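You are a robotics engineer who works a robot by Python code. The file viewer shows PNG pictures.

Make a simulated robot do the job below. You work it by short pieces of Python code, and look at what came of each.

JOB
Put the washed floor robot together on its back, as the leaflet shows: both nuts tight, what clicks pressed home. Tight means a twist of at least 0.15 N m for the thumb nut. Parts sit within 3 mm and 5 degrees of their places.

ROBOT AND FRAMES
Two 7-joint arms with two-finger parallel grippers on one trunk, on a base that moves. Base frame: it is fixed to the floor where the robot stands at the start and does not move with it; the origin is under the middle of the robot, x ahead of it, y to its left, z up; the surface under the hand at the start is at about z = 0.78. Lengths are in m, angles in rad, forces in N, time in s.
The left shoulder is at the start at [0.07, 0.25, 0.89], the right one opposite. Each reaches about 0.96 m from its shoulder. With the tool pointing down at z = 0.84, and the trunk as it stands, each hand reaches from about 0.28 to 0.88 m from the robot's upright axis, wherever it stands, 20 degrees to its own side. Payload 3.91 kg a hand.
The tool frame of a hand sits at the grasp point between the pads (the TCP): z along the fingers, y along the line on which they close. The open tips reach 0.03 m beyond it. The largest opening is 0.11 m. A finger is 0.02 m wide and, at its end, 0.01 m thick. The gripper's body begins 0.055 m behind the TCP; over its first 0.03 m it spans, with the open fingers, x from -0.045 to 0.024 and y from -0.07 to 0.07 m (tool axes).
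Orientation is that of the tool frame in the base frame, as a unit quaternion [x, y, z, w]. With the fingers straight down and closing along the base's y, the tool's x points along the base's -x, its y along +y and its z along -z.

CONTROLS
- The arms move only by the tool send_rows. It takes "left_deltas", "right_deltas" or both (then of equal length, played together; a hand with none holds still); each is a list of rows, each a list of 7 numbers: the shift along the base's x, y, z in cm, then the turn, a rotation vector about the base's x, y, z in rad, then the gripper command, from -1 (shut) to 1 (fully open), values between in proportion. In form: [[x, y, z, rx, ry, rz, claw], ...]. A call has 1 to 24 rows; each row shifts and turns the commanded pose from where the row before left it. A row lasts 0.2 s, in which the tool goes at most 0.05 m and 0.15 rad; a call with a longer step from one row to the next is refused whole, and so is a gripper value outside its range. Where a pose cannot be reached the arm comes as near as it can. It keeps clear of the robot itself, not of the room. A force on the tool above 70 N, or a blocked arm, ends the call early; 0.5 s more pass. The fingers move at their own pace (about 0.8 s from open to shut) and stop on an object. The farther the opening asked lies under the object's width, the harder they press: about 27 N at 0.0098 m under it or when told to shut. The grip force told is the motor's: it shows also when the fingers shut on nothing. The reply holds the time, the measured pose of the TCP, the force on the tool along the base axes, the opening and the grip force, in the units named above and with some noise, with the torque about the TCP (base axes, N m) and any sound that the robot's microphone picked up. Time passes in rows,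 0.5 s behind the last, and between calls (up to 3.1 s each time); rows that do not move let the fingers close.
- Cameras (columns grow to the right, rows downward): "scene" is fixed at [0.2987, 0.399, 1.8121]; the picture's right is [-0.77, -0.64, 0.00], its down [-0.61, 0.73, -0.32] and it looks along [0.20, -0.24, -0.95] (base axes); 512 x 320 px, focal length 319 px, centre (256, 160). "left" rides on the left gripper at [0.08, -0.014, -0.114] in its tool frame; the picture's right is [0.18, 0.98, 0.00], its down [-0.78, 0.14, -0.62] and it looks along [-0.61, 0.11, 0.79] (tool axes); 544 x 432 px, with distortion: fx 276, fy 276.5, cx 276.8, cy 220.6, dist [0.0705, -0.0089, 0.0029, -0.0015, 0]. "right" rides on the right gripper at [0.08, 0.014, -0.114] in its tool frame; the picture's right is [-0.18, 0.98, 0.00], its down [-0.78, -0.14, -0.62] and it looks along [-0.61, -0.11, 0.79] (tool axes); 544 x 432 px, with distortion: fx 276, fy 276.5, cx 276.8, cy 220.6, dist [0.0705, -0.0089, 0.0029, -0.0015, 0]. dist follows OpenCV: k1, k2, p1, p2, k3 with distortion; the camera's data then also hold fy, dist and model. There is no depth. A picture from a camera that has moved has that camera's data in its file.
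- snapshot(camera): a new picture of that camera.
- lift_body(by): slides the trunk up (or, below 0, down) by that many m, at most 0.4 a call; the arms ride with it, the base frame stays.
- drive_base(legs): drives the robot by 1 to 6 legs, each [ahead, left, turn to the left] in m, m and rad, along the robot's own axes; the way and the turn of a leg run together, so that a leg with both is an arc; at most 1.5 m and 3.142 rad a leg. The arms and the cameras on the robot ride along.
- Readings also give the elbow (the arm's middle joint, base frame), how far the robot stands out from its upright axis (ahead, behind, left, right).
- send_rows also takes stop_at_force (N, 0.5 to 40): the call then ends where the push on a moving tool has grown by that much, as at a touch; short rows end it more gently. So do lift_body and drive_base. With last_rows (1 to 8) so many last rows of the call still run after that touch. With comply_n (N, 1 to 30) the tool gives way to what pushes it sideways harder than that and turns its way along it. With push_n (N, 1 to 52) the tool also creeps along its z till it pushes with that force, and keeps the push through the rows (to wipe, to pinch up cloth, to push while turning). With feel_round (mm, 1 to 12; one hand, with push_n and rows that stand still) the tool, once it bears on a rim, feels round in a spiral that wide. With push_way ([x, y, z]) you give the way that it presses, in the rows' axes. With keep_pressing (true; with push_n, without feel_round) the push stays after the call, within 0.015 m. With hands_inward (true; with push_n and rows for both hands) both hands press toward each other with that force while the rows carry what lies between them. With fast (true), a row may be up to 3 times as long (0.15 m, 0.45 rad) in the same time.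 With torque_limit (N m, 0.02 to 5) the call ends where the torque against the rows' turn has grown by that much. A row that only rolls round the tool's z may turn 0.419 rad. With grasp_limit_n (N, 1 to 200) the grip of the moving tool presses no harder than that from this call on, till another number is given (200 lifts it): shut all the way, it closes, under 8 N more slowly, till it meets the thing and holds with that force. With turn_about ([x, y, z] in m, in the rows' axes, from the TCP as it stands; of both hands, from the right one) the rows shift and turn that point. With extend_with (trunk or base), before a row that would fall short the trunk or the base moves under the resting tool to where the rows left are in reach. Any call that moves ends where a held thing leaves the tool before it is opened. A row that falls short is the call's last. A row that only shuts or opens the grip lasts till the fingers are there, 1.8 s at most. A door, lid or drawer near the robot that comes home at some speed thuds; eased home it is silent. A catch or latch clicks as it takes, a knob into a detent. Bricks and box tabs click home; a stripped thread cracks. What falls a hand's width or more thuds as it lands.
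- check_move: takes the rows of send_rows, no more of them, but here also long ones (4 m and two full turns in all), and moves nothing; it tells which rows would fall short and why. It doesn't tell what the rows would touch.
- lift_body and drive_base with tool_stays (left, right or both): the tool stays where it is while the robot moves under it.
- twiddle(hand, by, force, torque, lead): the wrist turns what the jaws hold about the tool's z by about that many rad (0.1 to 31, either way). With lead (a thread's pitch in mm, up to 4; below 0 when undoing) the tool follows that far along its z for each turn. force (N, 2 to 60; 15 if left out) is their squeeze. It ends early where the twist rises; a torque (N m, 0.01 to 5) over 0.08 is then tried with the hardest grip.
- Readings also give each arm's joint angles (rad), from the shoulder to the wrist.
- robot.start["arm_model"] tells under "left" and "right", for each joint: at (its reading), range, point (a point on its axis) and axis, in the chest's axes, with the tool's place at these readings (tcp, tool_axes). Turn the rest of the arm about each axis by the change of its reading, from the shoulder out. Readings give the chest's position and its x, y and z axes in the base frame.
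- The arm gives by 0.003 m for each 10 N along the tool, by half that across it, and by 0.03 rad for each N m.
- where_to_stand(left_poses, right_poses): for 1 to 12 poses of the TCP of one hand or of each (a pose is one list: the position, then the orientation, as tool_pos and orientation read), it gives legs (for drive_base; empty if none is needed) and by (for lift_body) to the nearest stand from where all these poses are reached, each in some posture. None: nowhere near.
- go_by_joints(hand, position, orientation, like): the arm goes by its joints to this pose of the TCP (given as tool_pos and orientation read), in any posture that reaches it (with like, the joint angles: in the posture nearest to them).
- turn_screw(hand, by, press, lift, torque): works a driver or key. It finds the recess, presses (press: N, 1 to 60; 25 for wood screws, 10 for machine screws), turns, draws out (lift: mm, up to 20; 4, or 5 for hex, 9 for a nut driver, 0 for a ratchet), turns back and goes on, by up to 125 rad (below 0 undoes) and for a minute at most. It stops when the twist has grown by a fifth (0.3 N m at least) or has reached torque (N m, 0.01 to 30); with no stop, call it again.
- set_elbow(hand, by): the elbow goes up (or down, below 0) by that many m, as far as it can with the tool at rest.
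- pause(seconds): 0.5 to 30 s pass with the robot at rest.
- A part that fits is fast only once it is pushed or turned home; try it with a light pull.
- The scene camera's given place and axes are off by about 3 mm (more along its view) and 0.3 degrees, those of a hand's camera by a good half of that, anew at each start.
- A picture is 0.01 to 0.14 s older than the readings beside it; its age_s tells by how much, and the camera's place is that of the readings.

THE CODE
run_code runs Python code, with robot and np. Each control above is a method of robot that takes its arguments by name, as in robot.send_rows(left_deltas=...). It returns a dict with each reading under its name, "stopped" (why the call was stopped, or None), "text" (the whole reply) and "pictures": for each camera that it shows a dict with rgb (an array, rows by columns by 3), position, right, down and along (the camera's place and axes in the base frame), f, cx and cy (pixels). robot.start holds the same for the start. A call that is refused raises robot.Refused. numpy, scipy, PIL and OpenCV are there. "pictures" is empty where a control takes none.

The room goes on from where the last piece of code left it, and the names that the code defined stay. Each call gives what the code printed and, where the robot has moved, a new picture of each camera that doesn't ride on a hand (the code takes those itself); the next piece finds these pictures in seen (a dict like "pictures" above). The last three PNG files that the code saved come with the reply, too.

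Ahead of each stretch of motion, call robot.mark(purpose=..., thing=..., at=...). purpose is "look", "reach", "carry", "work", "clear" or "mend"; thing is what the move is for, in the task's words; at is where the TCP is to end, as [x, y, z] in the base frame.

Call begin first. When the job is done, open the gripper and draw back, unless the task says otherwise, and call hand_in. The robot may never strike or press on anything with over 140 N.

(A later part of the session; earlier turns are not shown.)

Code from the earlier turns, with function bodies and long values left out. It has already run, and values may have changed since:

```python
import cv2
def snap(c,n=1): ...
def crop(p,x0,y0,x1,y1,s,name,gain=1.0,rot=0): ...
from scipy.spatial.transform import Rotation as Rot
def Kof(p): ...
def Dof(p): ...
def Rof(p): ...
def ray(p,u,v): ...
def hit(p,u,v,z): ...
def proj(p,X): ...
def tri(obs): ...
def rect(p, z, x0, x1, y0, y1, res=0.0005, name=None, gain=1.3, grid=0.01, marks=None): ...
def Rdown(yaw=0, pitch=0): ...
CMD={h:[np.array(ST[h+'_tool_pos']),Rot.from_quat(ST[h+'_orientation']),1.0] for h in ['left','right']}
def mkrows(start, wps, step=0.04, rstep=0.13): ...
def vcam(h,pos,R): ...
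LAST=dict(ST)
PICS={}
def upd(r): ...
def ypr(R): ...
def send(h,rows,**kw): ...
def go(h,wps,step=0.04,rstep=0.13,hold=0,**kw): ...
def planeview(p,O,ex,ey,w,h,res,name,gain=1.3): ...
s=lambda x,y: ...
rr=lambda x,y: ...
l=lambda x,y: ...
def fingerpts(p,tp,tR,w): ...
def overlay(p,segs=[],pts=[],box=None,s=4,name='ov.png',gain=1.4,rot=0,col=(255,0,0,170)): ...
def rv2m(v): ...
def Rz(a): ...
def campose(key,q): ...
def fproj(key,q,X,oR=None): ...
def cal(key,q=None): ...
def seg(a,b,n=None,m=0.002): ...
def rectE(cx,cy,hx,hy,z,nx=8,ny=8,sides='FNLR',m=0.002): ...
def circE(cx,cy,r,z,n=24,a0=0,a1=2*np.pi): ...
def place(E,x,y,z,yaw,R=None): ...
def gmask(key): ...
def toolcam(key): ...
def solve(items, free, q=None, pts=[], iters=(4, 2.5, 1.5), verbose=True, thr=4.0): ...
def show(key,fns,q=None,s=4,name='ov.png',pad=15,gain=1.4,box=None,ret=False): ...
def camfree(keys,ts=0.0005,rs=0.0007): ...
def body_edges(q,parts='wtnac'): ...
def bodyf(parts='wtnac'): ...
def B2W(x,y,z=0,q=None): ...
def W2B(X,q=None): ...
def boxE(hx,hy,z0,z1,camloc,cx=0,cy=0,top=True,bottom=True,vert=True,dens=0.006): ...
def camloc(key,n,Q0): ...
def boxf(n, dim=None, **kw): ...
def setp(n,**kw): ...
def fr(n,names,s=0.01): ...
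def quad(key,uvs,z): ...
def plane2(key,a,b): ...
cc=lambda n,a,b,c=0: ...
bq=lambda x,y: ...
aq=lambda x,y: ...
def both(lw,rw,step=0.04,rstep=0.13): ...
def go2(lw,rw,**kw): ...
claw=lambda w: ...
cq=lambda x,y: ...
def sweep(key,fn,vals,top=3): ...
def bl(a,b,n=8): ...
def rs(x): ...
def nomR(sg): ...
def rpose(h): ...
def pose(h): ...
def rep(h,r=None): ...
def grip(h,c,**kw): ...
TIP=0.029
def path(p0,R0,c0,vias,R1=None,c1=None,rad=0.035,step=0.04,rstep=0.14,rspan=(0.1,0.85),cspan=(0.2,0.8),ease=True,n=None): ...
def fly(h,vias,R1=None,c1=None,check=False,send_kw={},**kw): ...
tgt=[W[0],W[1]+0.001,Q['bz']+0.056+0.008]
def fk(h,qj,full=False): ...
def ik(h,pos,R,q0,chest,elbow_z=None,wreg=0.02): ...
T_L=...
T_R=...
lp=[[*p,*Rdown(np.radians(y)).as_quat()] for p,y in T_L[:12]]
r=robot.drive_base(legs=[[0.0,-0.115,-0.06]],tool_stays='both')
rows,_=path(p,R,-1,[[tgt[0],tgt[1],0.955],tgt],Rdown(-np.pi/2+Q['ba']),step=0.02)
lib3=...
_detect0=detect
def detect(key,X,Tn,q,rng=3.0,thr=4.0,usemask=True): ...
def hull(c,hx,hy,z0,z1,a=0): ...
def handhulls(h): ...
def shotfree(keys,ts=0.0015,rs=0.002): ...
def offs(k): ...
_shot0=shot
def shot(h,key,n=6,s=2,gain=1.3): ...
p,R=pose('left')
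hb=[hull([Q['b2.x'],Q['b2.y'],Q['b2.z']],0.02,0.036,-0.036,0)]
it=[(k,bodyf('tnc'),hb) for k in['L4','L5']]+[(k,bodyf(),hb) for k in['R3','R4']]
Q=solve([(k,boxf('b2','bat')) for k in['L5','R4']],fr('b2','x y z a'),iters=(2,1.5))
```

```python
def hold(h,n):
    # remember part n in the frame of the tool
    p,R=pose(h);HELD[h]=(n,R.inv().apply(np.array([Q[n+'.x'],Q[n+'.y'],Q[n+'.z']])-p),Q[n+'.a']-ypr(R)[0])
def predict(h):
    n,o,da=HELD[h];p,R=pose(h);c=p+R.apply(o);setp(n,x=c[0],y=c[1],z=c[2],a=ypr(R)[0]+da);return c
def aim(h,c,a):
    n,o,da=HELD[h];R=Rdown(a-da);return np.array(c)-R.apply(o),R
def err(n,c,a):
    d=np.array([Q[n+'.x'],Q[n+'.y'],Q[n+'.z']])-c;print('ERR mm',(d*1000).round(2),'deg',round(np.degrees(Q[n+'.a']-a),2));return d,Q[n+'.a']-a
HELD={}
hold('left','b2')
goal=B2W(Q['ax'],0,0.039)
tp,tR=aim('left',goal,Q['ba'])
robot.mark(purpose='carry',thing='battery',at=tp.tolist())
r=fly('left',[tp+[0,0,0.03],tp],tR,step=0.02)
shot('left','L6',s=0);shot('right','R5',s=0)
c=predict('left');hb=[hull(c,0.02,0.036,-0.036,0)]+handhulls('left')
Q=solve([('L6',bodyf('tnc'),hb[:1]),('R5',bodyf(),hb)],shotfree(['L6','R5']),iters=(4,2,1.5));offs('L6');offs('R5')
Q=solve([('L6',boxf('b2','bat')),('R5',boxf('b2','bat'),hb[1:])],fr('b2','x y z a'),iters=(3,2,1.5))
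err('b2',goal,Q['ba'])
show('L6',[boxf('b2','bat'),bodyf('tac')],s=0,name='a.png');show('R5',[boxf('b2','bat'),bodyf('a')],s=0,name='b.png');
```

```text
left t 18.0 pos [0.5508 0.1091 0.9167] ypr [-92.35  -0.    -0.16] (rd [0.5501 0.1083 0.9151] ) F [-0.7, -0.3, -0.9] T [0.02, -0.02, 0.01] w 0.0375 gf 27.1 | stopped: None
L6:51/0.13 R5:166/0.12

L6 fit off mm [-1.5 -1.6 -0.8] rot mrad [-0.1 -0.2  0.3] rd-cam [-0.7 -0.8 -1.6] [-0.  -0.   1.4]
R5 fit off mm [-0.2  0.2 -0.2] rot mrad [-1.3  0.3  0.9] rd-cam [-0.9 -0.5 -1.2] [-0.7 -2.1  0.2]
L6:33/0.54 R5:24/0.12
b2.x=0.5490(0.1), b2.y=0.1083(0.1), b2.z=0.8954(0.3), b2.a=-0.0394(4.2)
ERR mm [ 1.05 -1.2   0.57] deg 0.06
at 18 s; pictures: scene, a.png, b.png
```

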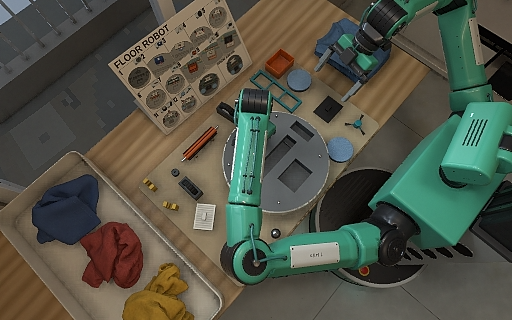

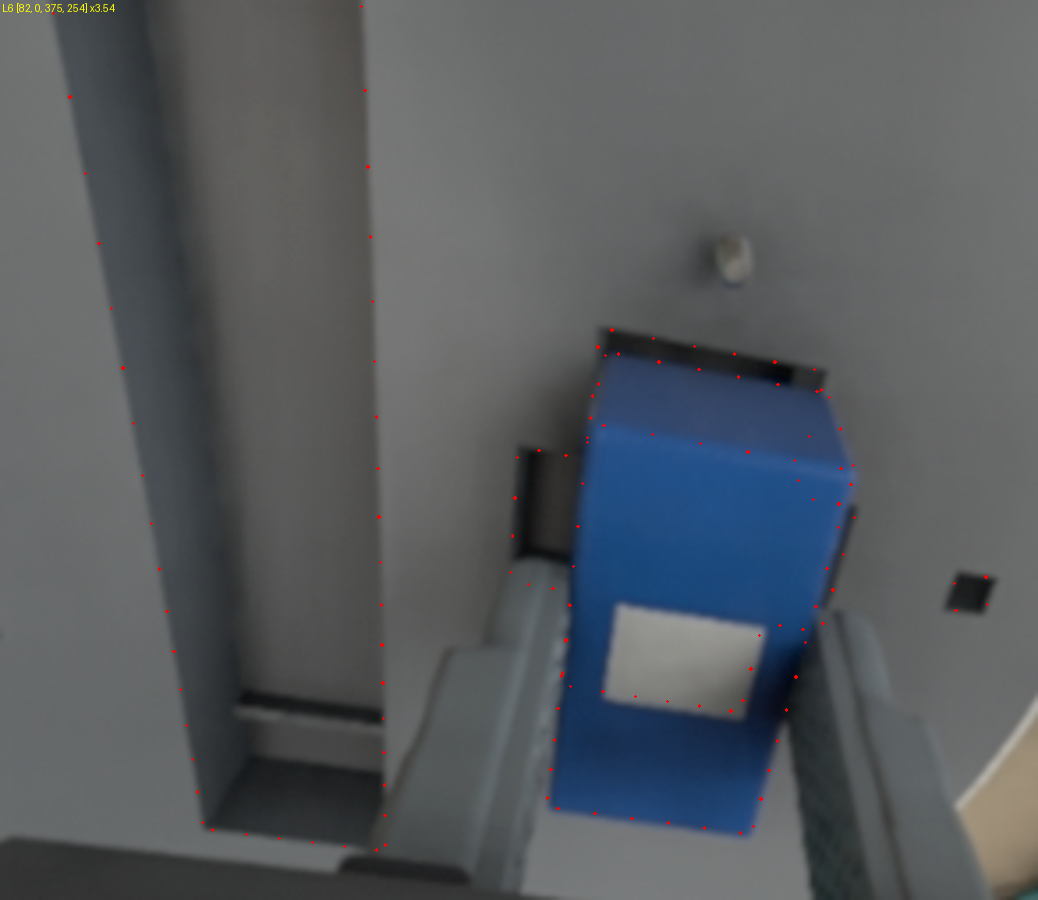

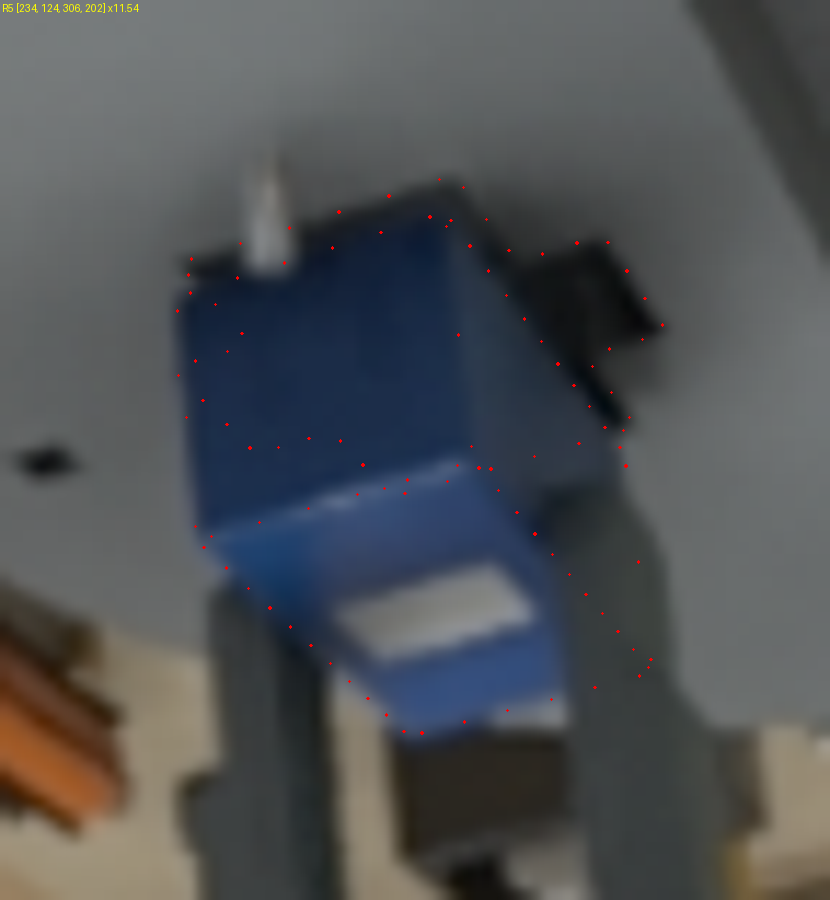

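```python
def nudge(h,d,da=0,n=1,**kw):
    d=np.array(d,float)
    return send(h,[[*map(float,d/n*100),0,0,float(da/n),float(CMD[h][2])]]*n,**kw)
r=nudge('left',[-0.00105,0.0012,-0.0025])
shot('left','L7',s=0);shot('right','R6',s=0)
c=predict('left');hb=[hull(c,0.0187,0.0342,-0.035,0,Q['ba'])]+handhulls('left')
def batnear(q,k): return place(rectE(q['ax'],0,q['ahx'],q['ahy'],0,6,5,'L')+rectE(q['ax'],0,q['aox'],q['aoy'],0,4,4,'N'),q['bx'],q['by'],q['bz'],q['ba'])
Q=solve([('L7',bodyf('tnc'),hb[:1]),('L7',batnear),('R6',bodyf(),hb)],shotfree(['L7','R6']),iters=(4,2,1.5));offs('L7');offs('R6')
Q=solve([('L7',boxf('b2','bat')),('R6',boxf('b2','bat'),hb[1:])],fr('b2','x y z a'),iters=(3,2,1.5))
err('b2',goal,Q['ba'])
show('L7',[boxf('b2','bat'),bodyf('a')],s=0,name='a.png');
```

```text
left t 18.7 pos [0.5483 0.1093 0.9122] ypr [-92.27   0.11  -0.2 ] (rd [0.5475 0.1107 0.9119] ) F [-0.9, 0.8, -1.5] T [0.02, -0.02, -0.01] w 0.0375 gf 26.7 | stopped: None
L7:50/0.13 L7:8/0.14 R6:166/0.12

L7 fit off mm [-1.  -0.5  0.2] rot mrad [-0.  -0.4 -1. ] rd-cam [-0.8  1.4 -0.3] [-2.1 -0.6  0.1]
R6 fit off mm [-0.1  0.1 -0.2] rot mrad [-1.3  0.4  1. ] rd-cam [ 0.1  0.3 -0.5] [-1.  -1.6 -2.2]
L7:33/0.42 R6:24/0.31
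b2.x=0.5471(0.1), b2.y=0.1094(0.1), b2.z=0.8912(0.3), b2.a=-0.0381(4.1)
ERR mm [-0.92 -0.09 -3.61] deg 0.14
at 19 s; pictures: scene, a.png
```

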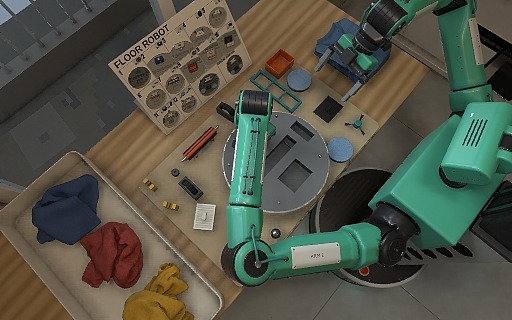

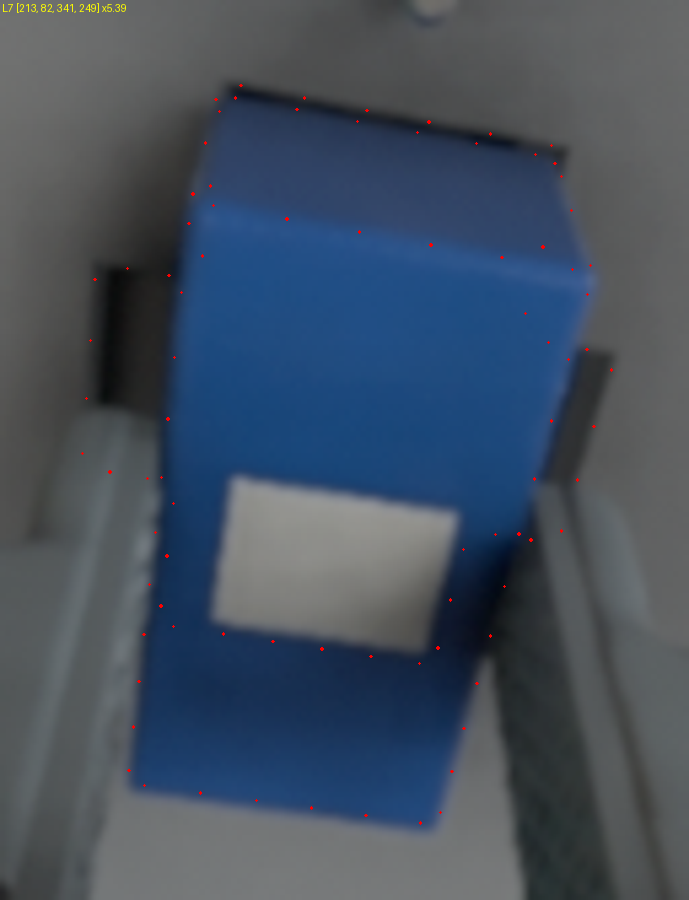

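```python
robot.mark(purpose='carry',thing='battery',at=[0.548,0.1095,0.876])
rows=[[0.08,0.0,0,0,0,0,-1]]+[[0,0,-0.2,0,0,0,-1]]*2+[[0,0,-0.5,0,0,0,-1]]*7
r=send('left',rows,stop_at_force=8)
shot('left','L8');shot('right','R7',s=0);crop(PICS['R7'],220,110,340,210,8,'a.png',1.5)
```

```text
left t 21.0 pos [0.5489 0.11   0.8753] ypr [-92.19   0.12  -0.2 ] (rd [0.5491 0.1113 0.8751] ) F [-1.3, 0.2, -0.1] T [0.06, 0.01, -0.02] w 0.0375 gf 27.3 | stopped: None
at 21 s; pictures: scene, L8.png, a.png
```

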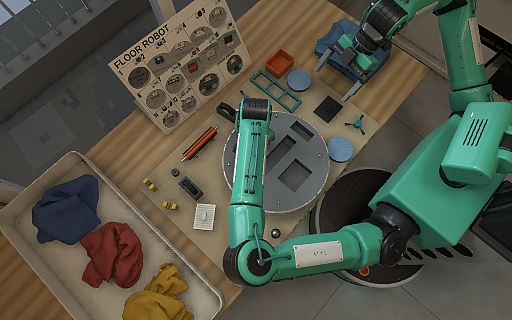

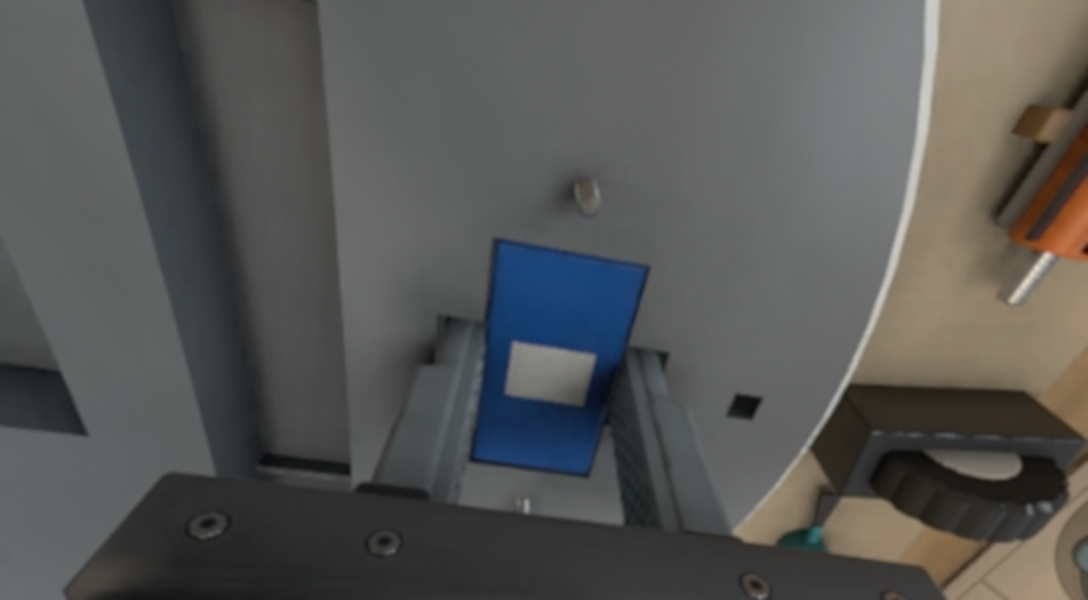

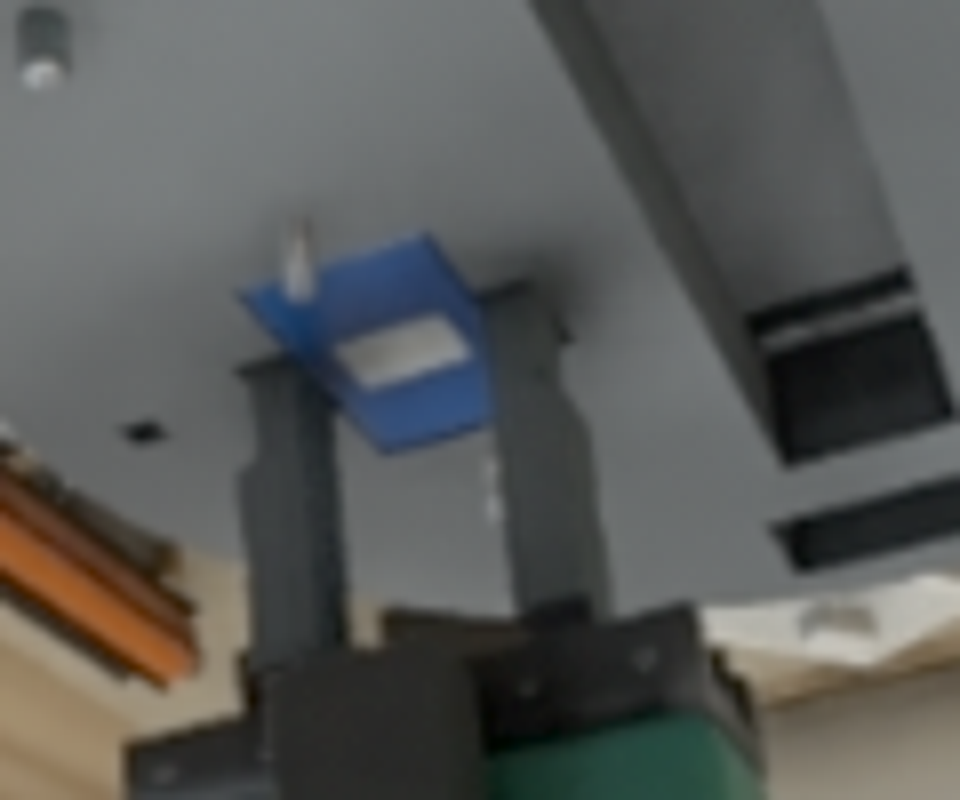

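```python
robot.mark(purpose='work',thing='battery',at=[0.549,0.11,0.874])
r=send('left',[[0,0,0,0,0,0,-1]]*4,push_n=18)
print(r['text'])
shot('left','L9');
# meanwhile measure the cover's handle and holes
crop(PICS['L1'],100,15,225,200,6,'a.png',1.0)
```

```text
left t 22.1 pos [0.5493 0.11   0.8757] ypr [-92.19   0.21   0.03] (rd [0.549 0.111 0.875] ) F [-0.4, 2.7, 17.2] T [0.18, 0.12, -0.05] w 0.0375 gf 27.0 | stopped: None
t: 22.1
left_tool_pos: [0.549, 0.111, 0.875]
left_orientation: [0.721, 0.693, 0.001, -0.002]
left_wrist_force: [-0.4, 2.7, 17.2]
left_mean force: [0.87, 1.18, 13.01]
left_torque: [0.18, 0.12, -0.05]
left_gripper_width: 0.0375
left_finger_force: 27.0
left_joint angles: [-0.866, 2.304, 1.115, 1.845, 2.028, -1.552, -0.653]
left_elbow: [0.3182, 0.4036, 1.0649]
right_tool_pos: [0.4526, -0.1259, 1.0403]
right_orientation: [-0.58, 0.758, 0.181, 0.236]
right_wrist_force: [-0.1, -0.1, -0.3]
right_mean force: [0.31, -0.17, 0.38]
right_torque: [0.0, 0.0, 0.0]
right_gripper_width: 0.1098
right_finger_force: 0.1
right_joint angles: [2.066, 0.518, -1.311, 1.834, 2.084, -1.304, 0.105]
right_elbow: [0.3504, -0.5673, 1.0629]
left joints allow a turn about the tool's z of: [2.269, -3.84]
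trunk travel left (down, up): [-0.325, 0.615]
robot x, y, heading: [-0.0046, -0.1159, -0.061]
stands out: [0.594, 0.29, 0.619, 0.505]
chest position: [-0.0014, -0.115, 0.8908]
chest axes: [[0.998, -0.0626, -0.0022], [0.0626, 0.998, -0.0003], [0.0022, 0.0001, 1.0]]
at 22 s; pictures: scene, L9.png, a.png
```

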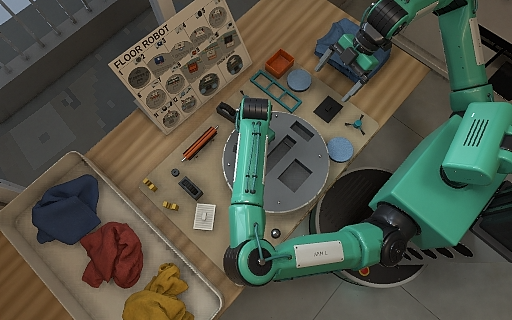

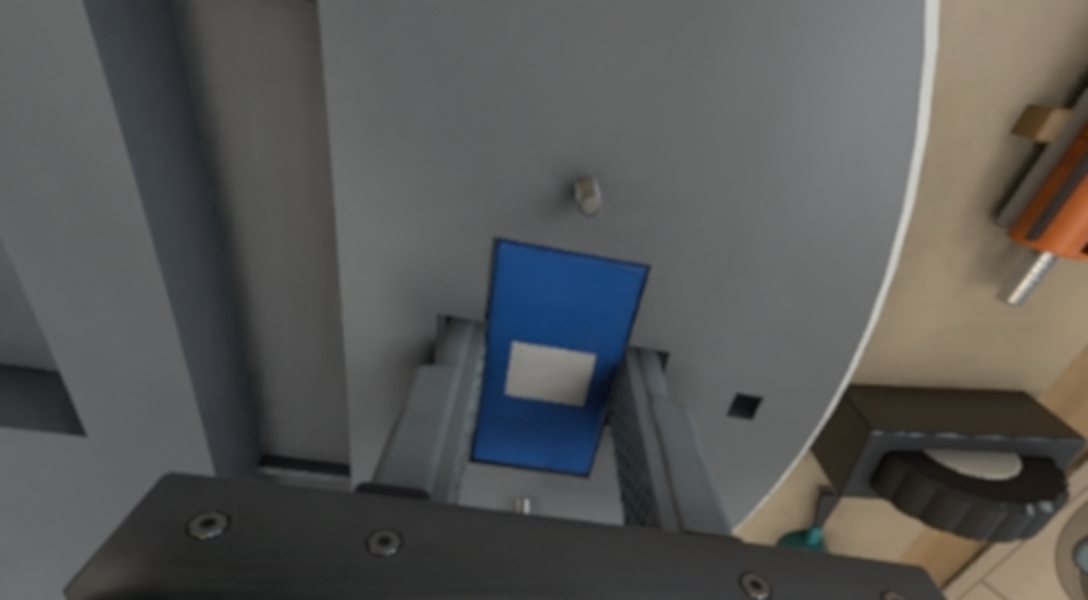

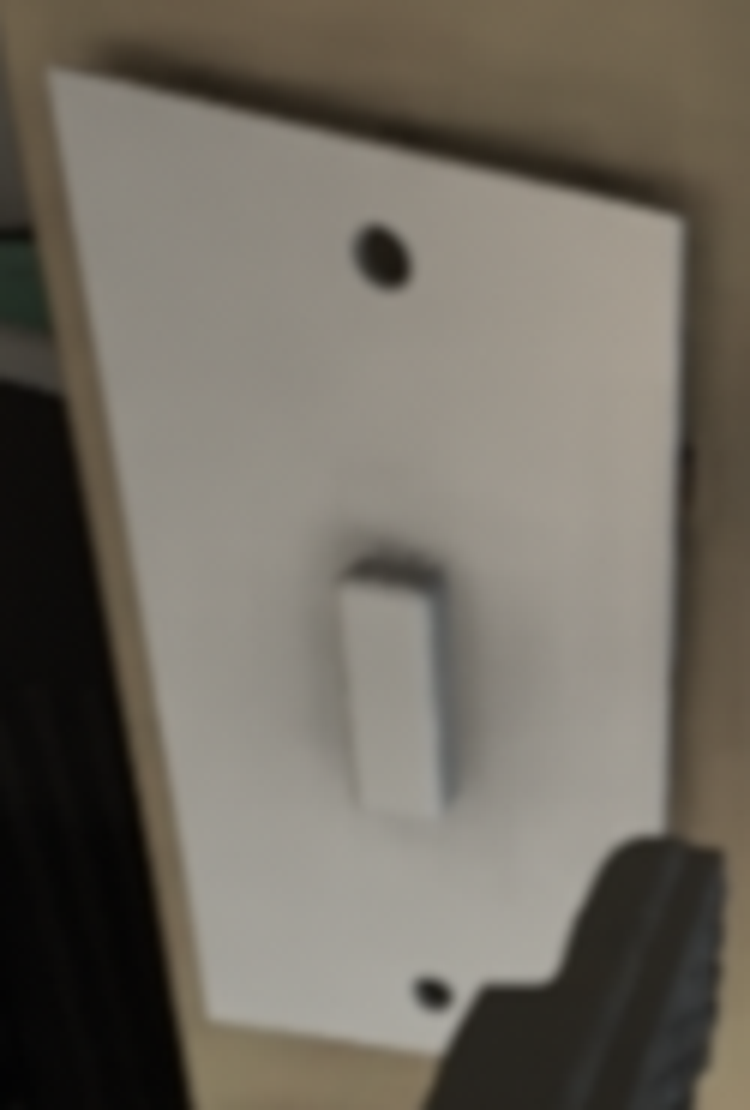

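```python
def P2W(n,x,y,z=0,q=None):
    q=q or Q;return Rz(q[n+'.a'])@np.array([x,y,z])+[q[n+'.x'],q[n+'.y'],q[n+'.z']]
def W2P(n,X): return Rz(-Q[n+'.a'])@(np.array(X)-[Q[n+'.x'],Q[n+'.y'],Q[n+'.z']])
l1=lambda x,y:(100+x/6,15+y/6)
for a,b in[((341,585),(286,1088)),((430,592),(291,1042)),((441,818),(405,1061)),((359,808),(400,1111))]:
    X,e_=tri([(cal('L1'),*l1(*a)),(cal('L0b'),*aq(*b))]);print('handle',W2P('cov',X),e_)
for a in[(382,257),(432,994)]: print('hole',W2P('cov',hit(cal('L1'),*l1(*a),Q['cov.z'])))
# studs and pegs: tops in R0 (b.png x6) and R2 (a.png x7)
r0=lambda x,y:(205+x/6,y/6);r2=lambda x,y:(210+x/7,45+y/7)
for nme,a,b in[('studR',(489,1052),(322,712)),('studL',(887,1003),(495,903)),('sbR',(257,1110),(100,517)),('mopR',(118,228),(1317,133))]:
    X,e_=tri([(cal('R0'),*r0(*a)),(cal('R2'),*r2(*b))]);print(nme,W2B(X),e_)
crop(PICS['L7'],270,40,320,100,14,'a.png',1.4)
crop(PICS['L1'],230,170,300,230,12,'b.png',1.6)
```

```text
handle [-0.0051  0.0148  0.0098] [array([-0.2, -0.2]), array([-0.1,  0.1])]
handle [0.0052 0.0151 0.0078] [array([0.1, 0.1]), array([ 0., -0.])]
handle [ 0.0067 -0.0139  0.0127] [array([0.5, 0.6]), array([ 0.4, -0.3])]
handle [-0.004  -0.014   0.0133] [array([0.2, 0.2]), array([ 0.1, -0.1])]
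hole [-0.0002  0.0501  0.    ]
hole [-0.0002 -0.0502  0.    ]
studR [ 0.0842 -0.05    0.0142] [array([0.1, 0.6]), array([ 0.5, -0.4])]
studL [0.0852 0.0508 0.0113] [array([-0., -0.]), array([-0.,  0.])]
sbR [ 0.0957 -0.1135  0.0086] [array([0.1, 0.5]), array([ 0.5, -0.4])]
mopR [-0.0977 -0.0995  0.0086] [array([-0.1, -0.2]), array([-0.2,  0.1])]
at 22 s; pictures: a.png, b.png
```

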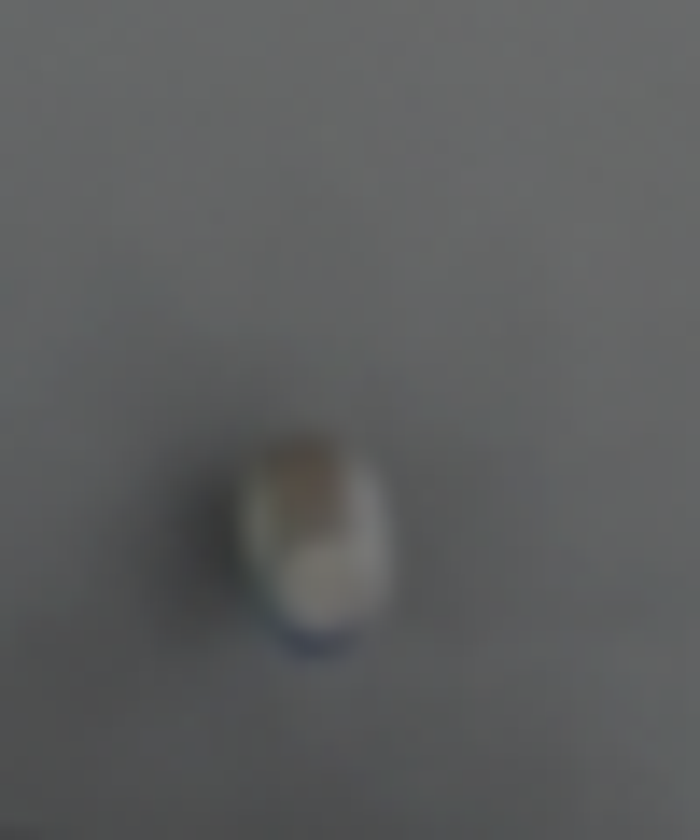

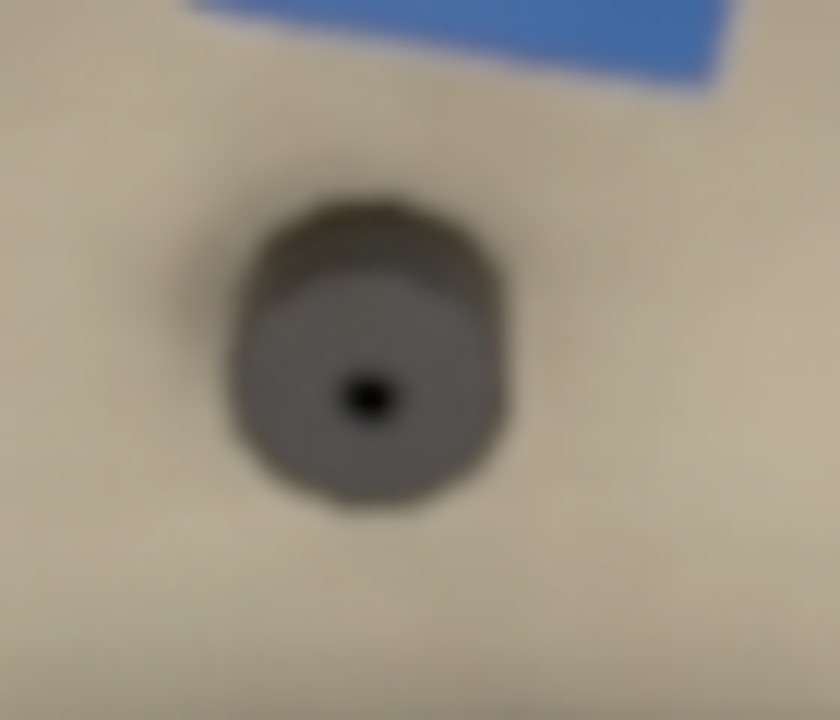

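```python
robot.mark(purpose='clear',thing='battery',at=[0.549,0.11,0.93])
r=grip('left',claw(0.0412))
p,R=pose('left');hc=P2W('cov',0,0,0)
vias=[[p[0],p[1],0.945],[hc[0]+0.01,hc[1]-0.01,0.945],[hc[0],hc[1],0.867]]
fly('left',vias,Rdown(-np.pi/2+Q['cov.a']),claw(0.036),check=True)
fly('left',vias[:2]+[[hc[0],hc[1],0.8375]],Rdown(-np.pi/2+Q['cov.a']),claw(0.036),check=True)
```

```text
left t 23.4 pos [0.5489 0.1104 0.8747] ypr [-92.28   0.33  -0.31] (rd [0.5488 0.1097 0.8762] ) F [-1.5, 0.7, 1.7] T [-0.01, -0.04, -0.01] w 0.041 gf 0.1 | stopped: None
15 every row is in reach
16 every row is in reach
at 23 s; pictures: scene
```

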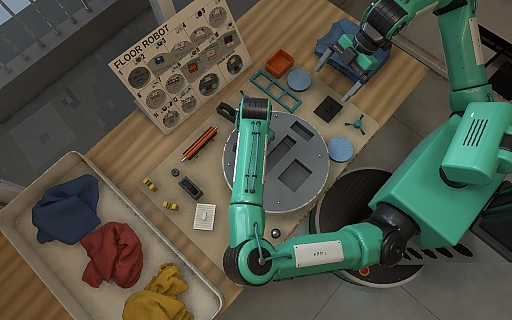

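```python
robot.mark(purpose='reach',thing='battery cover',at=[hc[0],hc[1],0.867])
r=fly('left',vias,Rdown(-np.pi/2+Q['cov.a']),claw(0.036),cspan=(0.4,0.8))
shot('left','L10');shot('right','R8',s=0);shot('scene','S4',s=0)
crop(PICS['R8'],220,110,340,210,8,'a.png',1.5)
def covf(n):
    def f(q,k):
        E=rectE(0,0,q['cov.hx'],q['cov.hy'],0,10,18)+circE(0,0.05,q['cov.hr'],0,10)+circE(0,-0.05,q['cov.hr'],0,10)
        return place(E,q[n+'.x'],q[n+'.y'],q[n+'.z'],q[n+'.a'])
    return f
Q['cov.hr']=0.003
setp('c2',x=Q['cov.x'],y=Q['cov.y'],z=Q['cov.z'],a=Q['cov.a'])
Q=solve([('L10',covf('c2'))],{**fr('c2','x y a'),'c2.z':(None,0.001),'cov.hr':(None,0.001)},iters=(4,2,1.5))
show('L10',[covf('c2')],s=0,name='b.png');
```

```text
left t 27.6 pos [0.3428 0.3925 0.8582] ypr [-92.4   -0.09   0.43] (rd [0.3415 0.392  0.8573] ) F [0.0, 0.0, -0.7] T [0.0, 0.0, -0.02] w 0.0367 gf 0.1 | stopped: None
L10:56/0.12
c2.x=0.3425(0.1), c2.y=0.3936(0.1), c2.a=-0.0391(2.2), c2.z=0.8068(0.2), cov.hr=0.0030(0.1)
at 28 s; pictures: scene, L10.png, a.png, b.png
```

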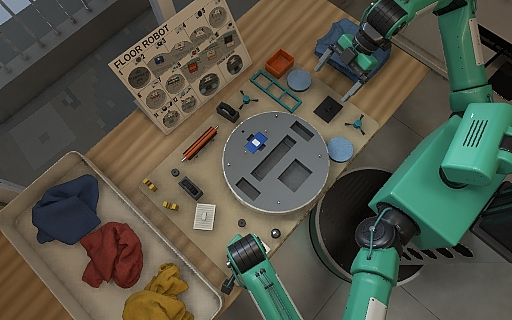

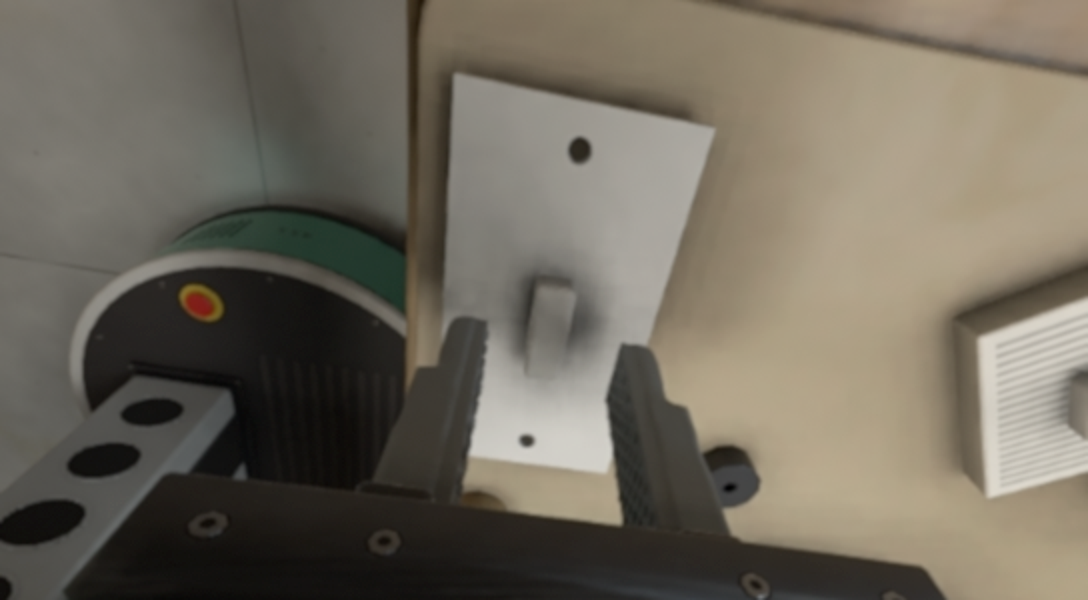

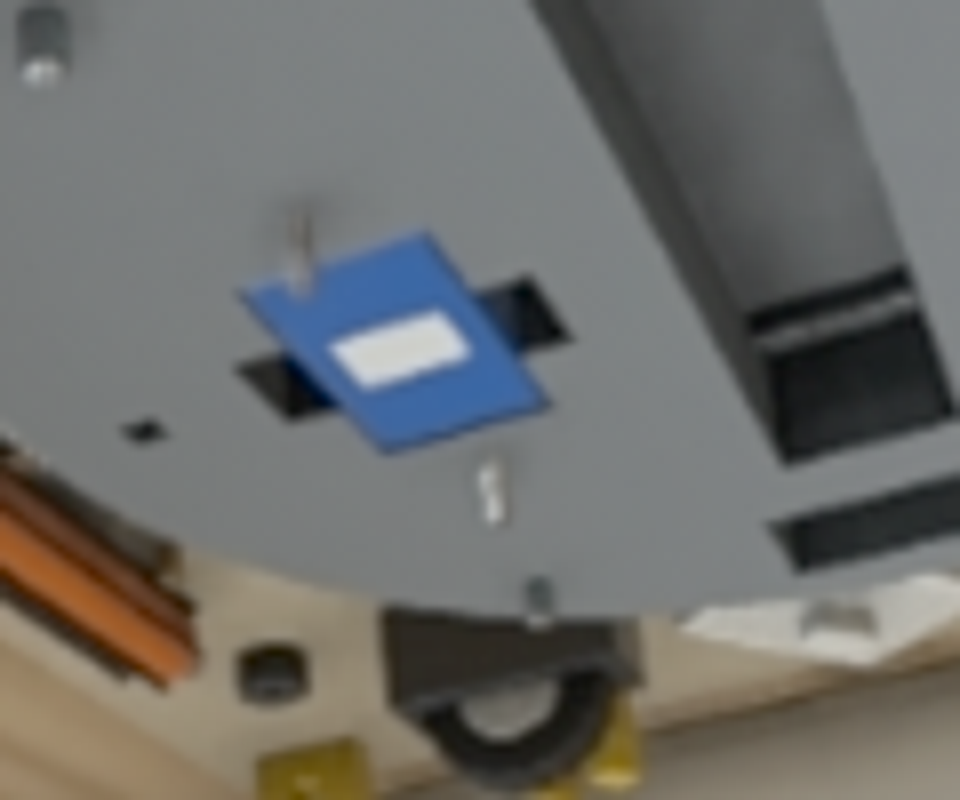

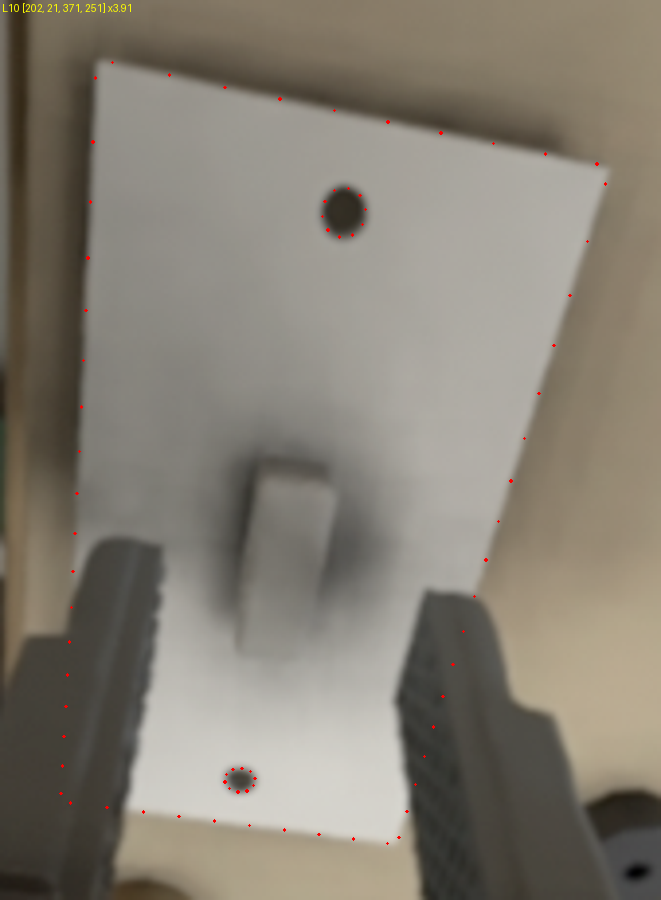

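```python
def descend_grip(h,d,da=0,c=-1,n=2,**kw):
    d=np.array(d,float);c0=float(CMD[h][2]);w=np.array([0.6,0.4]) if n==2 else np.diff(np.sin(np.linspace(0,1,n+1)*np.pi/2))
    rows=[[*map(float,d*k*100),0,0,float(da*k),c0] for k in w]+[[0,0,0,0,0,0,c0]]+[[0,0,0,0,0,0,float(c)]]
    CMD[h][2]=c;return send(h,rows,**kw)
p,R=pose('left')
robot.mark(purpose='reach',thing='battery cover',at=[0.3425,0.3936,0.838])
r=descend_grip('left',[Q['c2.x']-p[0],Q['c2.y']-p[1],Q['c2.z']+0.002+TIP-p[2]])
shot('left','L11')
Q=solve([('L11',covf('c2'))],{**fr('c2','x y a'),'c2.z':(None,0.001)},iters=(5,2,1.5))
hold('left','c2');print(HELD)
```

```text
left t 28.9 pos [0.341  0.3941 0.8379] ypr [-92.44  -0.19   0.48] (rd [0.3404 0.395  0.8366] ) F [0.0, 0.7, -0.2] T [0.01, -0.01, 0.0] w 0.0111 gf 26.7 | stopped: None
L11:36/0.11
c2.x=0.3411(0.1), c2.y=0.3932(0.1), c2.a=-0.0413(3.0), c2.z=0.8069(0.3)
{'left': ('c2', array([-0.0008, -0.0001,  0.031 ]), np.float64(1.5720401120983534))}
at 29 s; pictures: scene, L11.png
```

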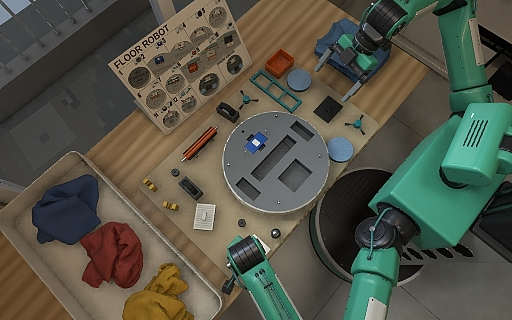

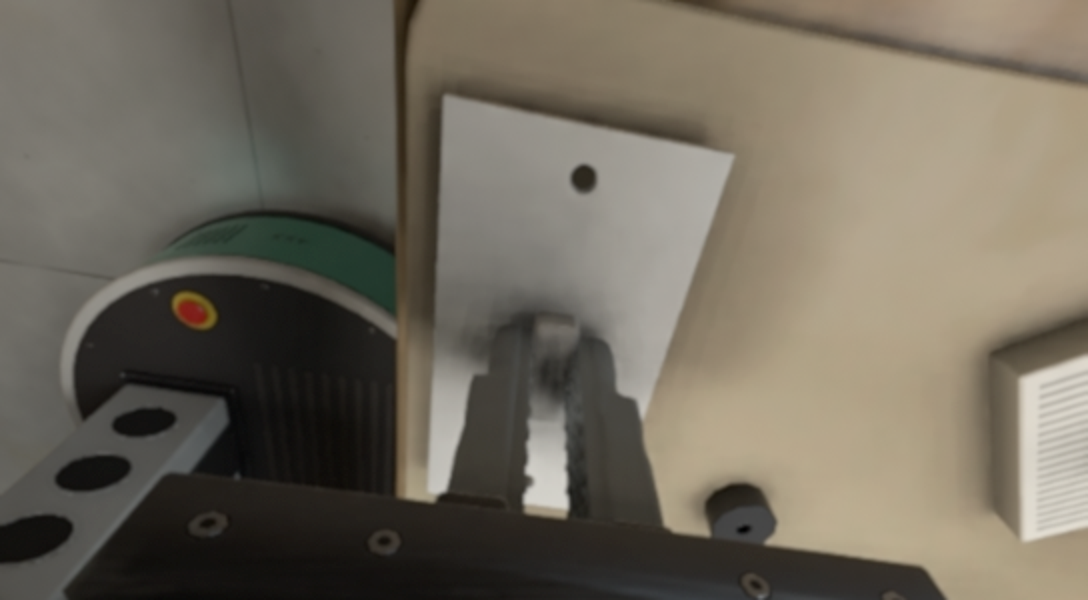

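```python
goal=B2W(0.084,0,0.024)
tp,tR=aim('left',goal,Q['ba']);p,R=pose('left')
vias=[[p[0],p[1],0.945],[tp[0],tp[1],0.945],tp]
fly('left',vias,tR,check=True)
robot.mark(purpose='carry',thing='battery cover',at=tp.tolist())
r=fly('left',vias,tR)
shot('left','L12');shot('right','R9',s=0)
crop(PICS['R9'],220,110,340,210,8,'a.png',1.5)
```

```text
15 every row is in reach
left t 32.3 pos [0.5462 0.1085 0.9111] ypr [-92.44   0.09   0.01] (rd [0.5445 0.11   0.9106] ) F [0.4, -0.7, -0.4] T [0.0, 0.02, -0.01] w 0.0111 gf 27.1 | stopped: None
at 32 s; pictures: scene, L12.png, a.png
```

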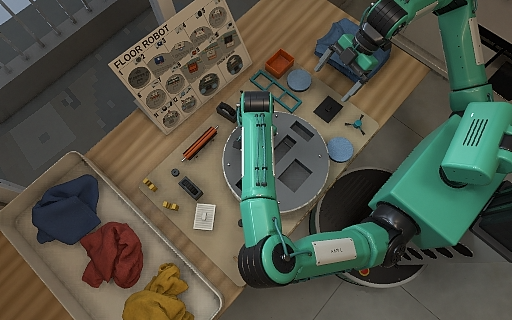

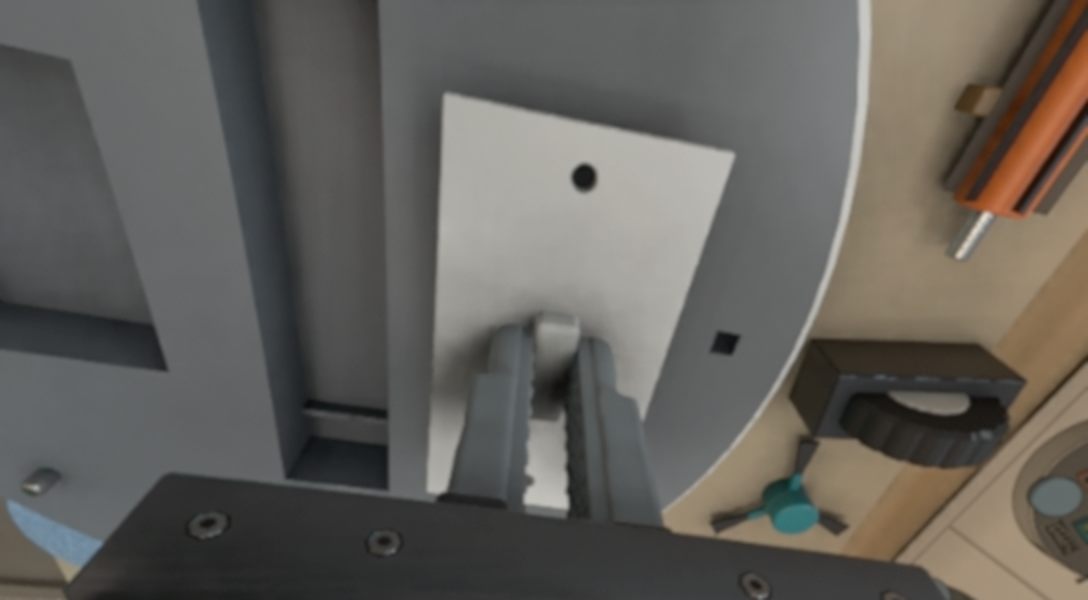

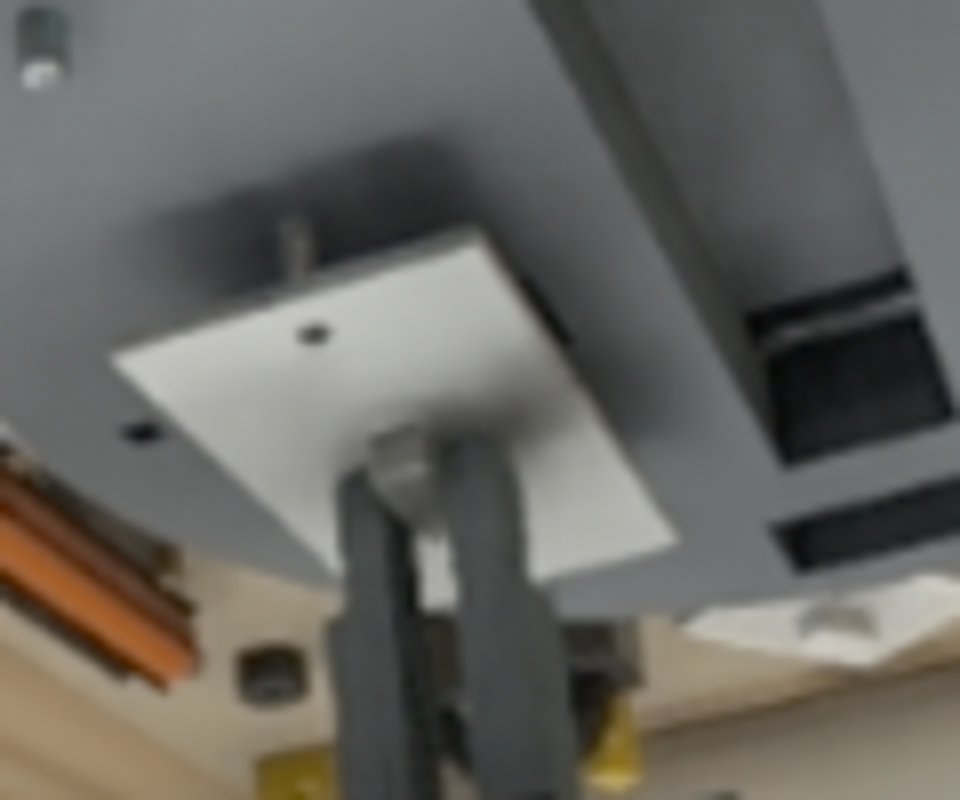

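```python
Q.update(rr=0.166,rx=0.0)
p=cal('R2');print([np.hypot(*W2B(hit(p,u,v,Q['bz']))[:2]).round(4) for u,v in[(350,25),(449,70),(207,120)]])
rimf=lambda q,k:place(circE(q['rx'],0,q['rr'],0,120),q['bx'],q['by'],q['bz'],q['ba'])
for k in['L5','R0','R2','L7']:
    th={'L5':(-0.3,0.5),'R0':(1.4,2.2),'R2':(-2.2,-1.2),'L7':(-0.1,0.5)}[k];t=np.linspace(*th,20)
    print(k,sweep(k,lambda r:np.array([B2W(r*np.cos(a),r*np.sin(a)) for a in t]),np.arange(0.155,0.18,0.0001)))
```

```text
[np.float64(0.1662), np.float64(0.1613), np.float64(0.1651)]
L5 [(0.1652, 6.7), (0.168, 5.8), (0.1747, 0.4)]
R0 [(0.1656, 5.9), (0.168, 3.9), (0.1714, 0.2)]
R2 [(0.1635, 0.1), (0.1656, 4.0), (0.1728, 6.1)]
L7 [(0.1654, 9.3), (0.1678, 8.6), (0.1702, 0.4)]
at 32 s; pictures: none, as the robot has not moved
```

```python
Q['rr']=0.1654
def rimpol(q,k): return rimf(q,k)
def register(keys,parts,hulls,iters=(3,1.5,1.2),extra=[]):
    it=[(k,bodyf(parts),hulls[k]) for k in keys]
    global Q
    Q=solve(it,shotfree(keys),iters=iters[:1]*2,verbose=False)
    Q=solve(it+[(k,rimf,hulls[k]) for k in keys]+extra,shotfree(keys),iters=iters[1:])
    for k in keys: offs(k)
c=predict('left');hb=[hull(c,0.0341,0.0612,-0.003,0,Q['ba'])];hh=handhulls('left')
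register(['L12','R9'],'wtnc',{'L12':hb,'R9':hb+hh})
Q=solve([('L12',covf('c2'))],fr('c2','x y z a'),iters=(4,2,1.5));err('c2',goal,Q['ba'])
Q=solve([('L12',covf('c2')),('R9',covf('c2'),hh)],fr('c2','x y z a'),iters=(2,1.5));d,da=err('c2',goal,Q['ba'])
show('L12',[covf('c2'),bodyf('tnc'),rimf],s=0,name='a.png');show('R9',[covf('c2')],s=0,name='b.png');
```

```text
L12:55/0.17 R9:157/0.09 L12:17/0.07 R9:98/0.10

L12 fit off mm [-1.  -0.5 -0. ] rot mrad [-0.4 -1.2 -0.9] rd-cam [-1.7  1.5 -0.5] [2.7 1.5 0.2]
R9 fit off mm [ 0.2  0.8 -0.5] rot mrad [-1.7  0.7  1. ] rd-cam [-0.2 -0.2 -0.1] [-0.2  0.8  0.9]
L12:36/0.06
c2.x=0.5452(0.1), c2.y=0.1075(0.1), c2.z=0.8803(0.3), c2.a=-0.0434(2.8)
ERR mm [-2.85 -1.98  0.44] deg -0.16
L12:36/0.12 R9:50/0.13
c2.x=0.5451(0.1), c2.y=0.1076(0.1), c2.z=0.8804(0.2), c2.a=-0.0451(2.2)
ERR mm [-2.93 -1.95  0.56] deg -0.26
at 32 s; pictures: a.png, b.png
```

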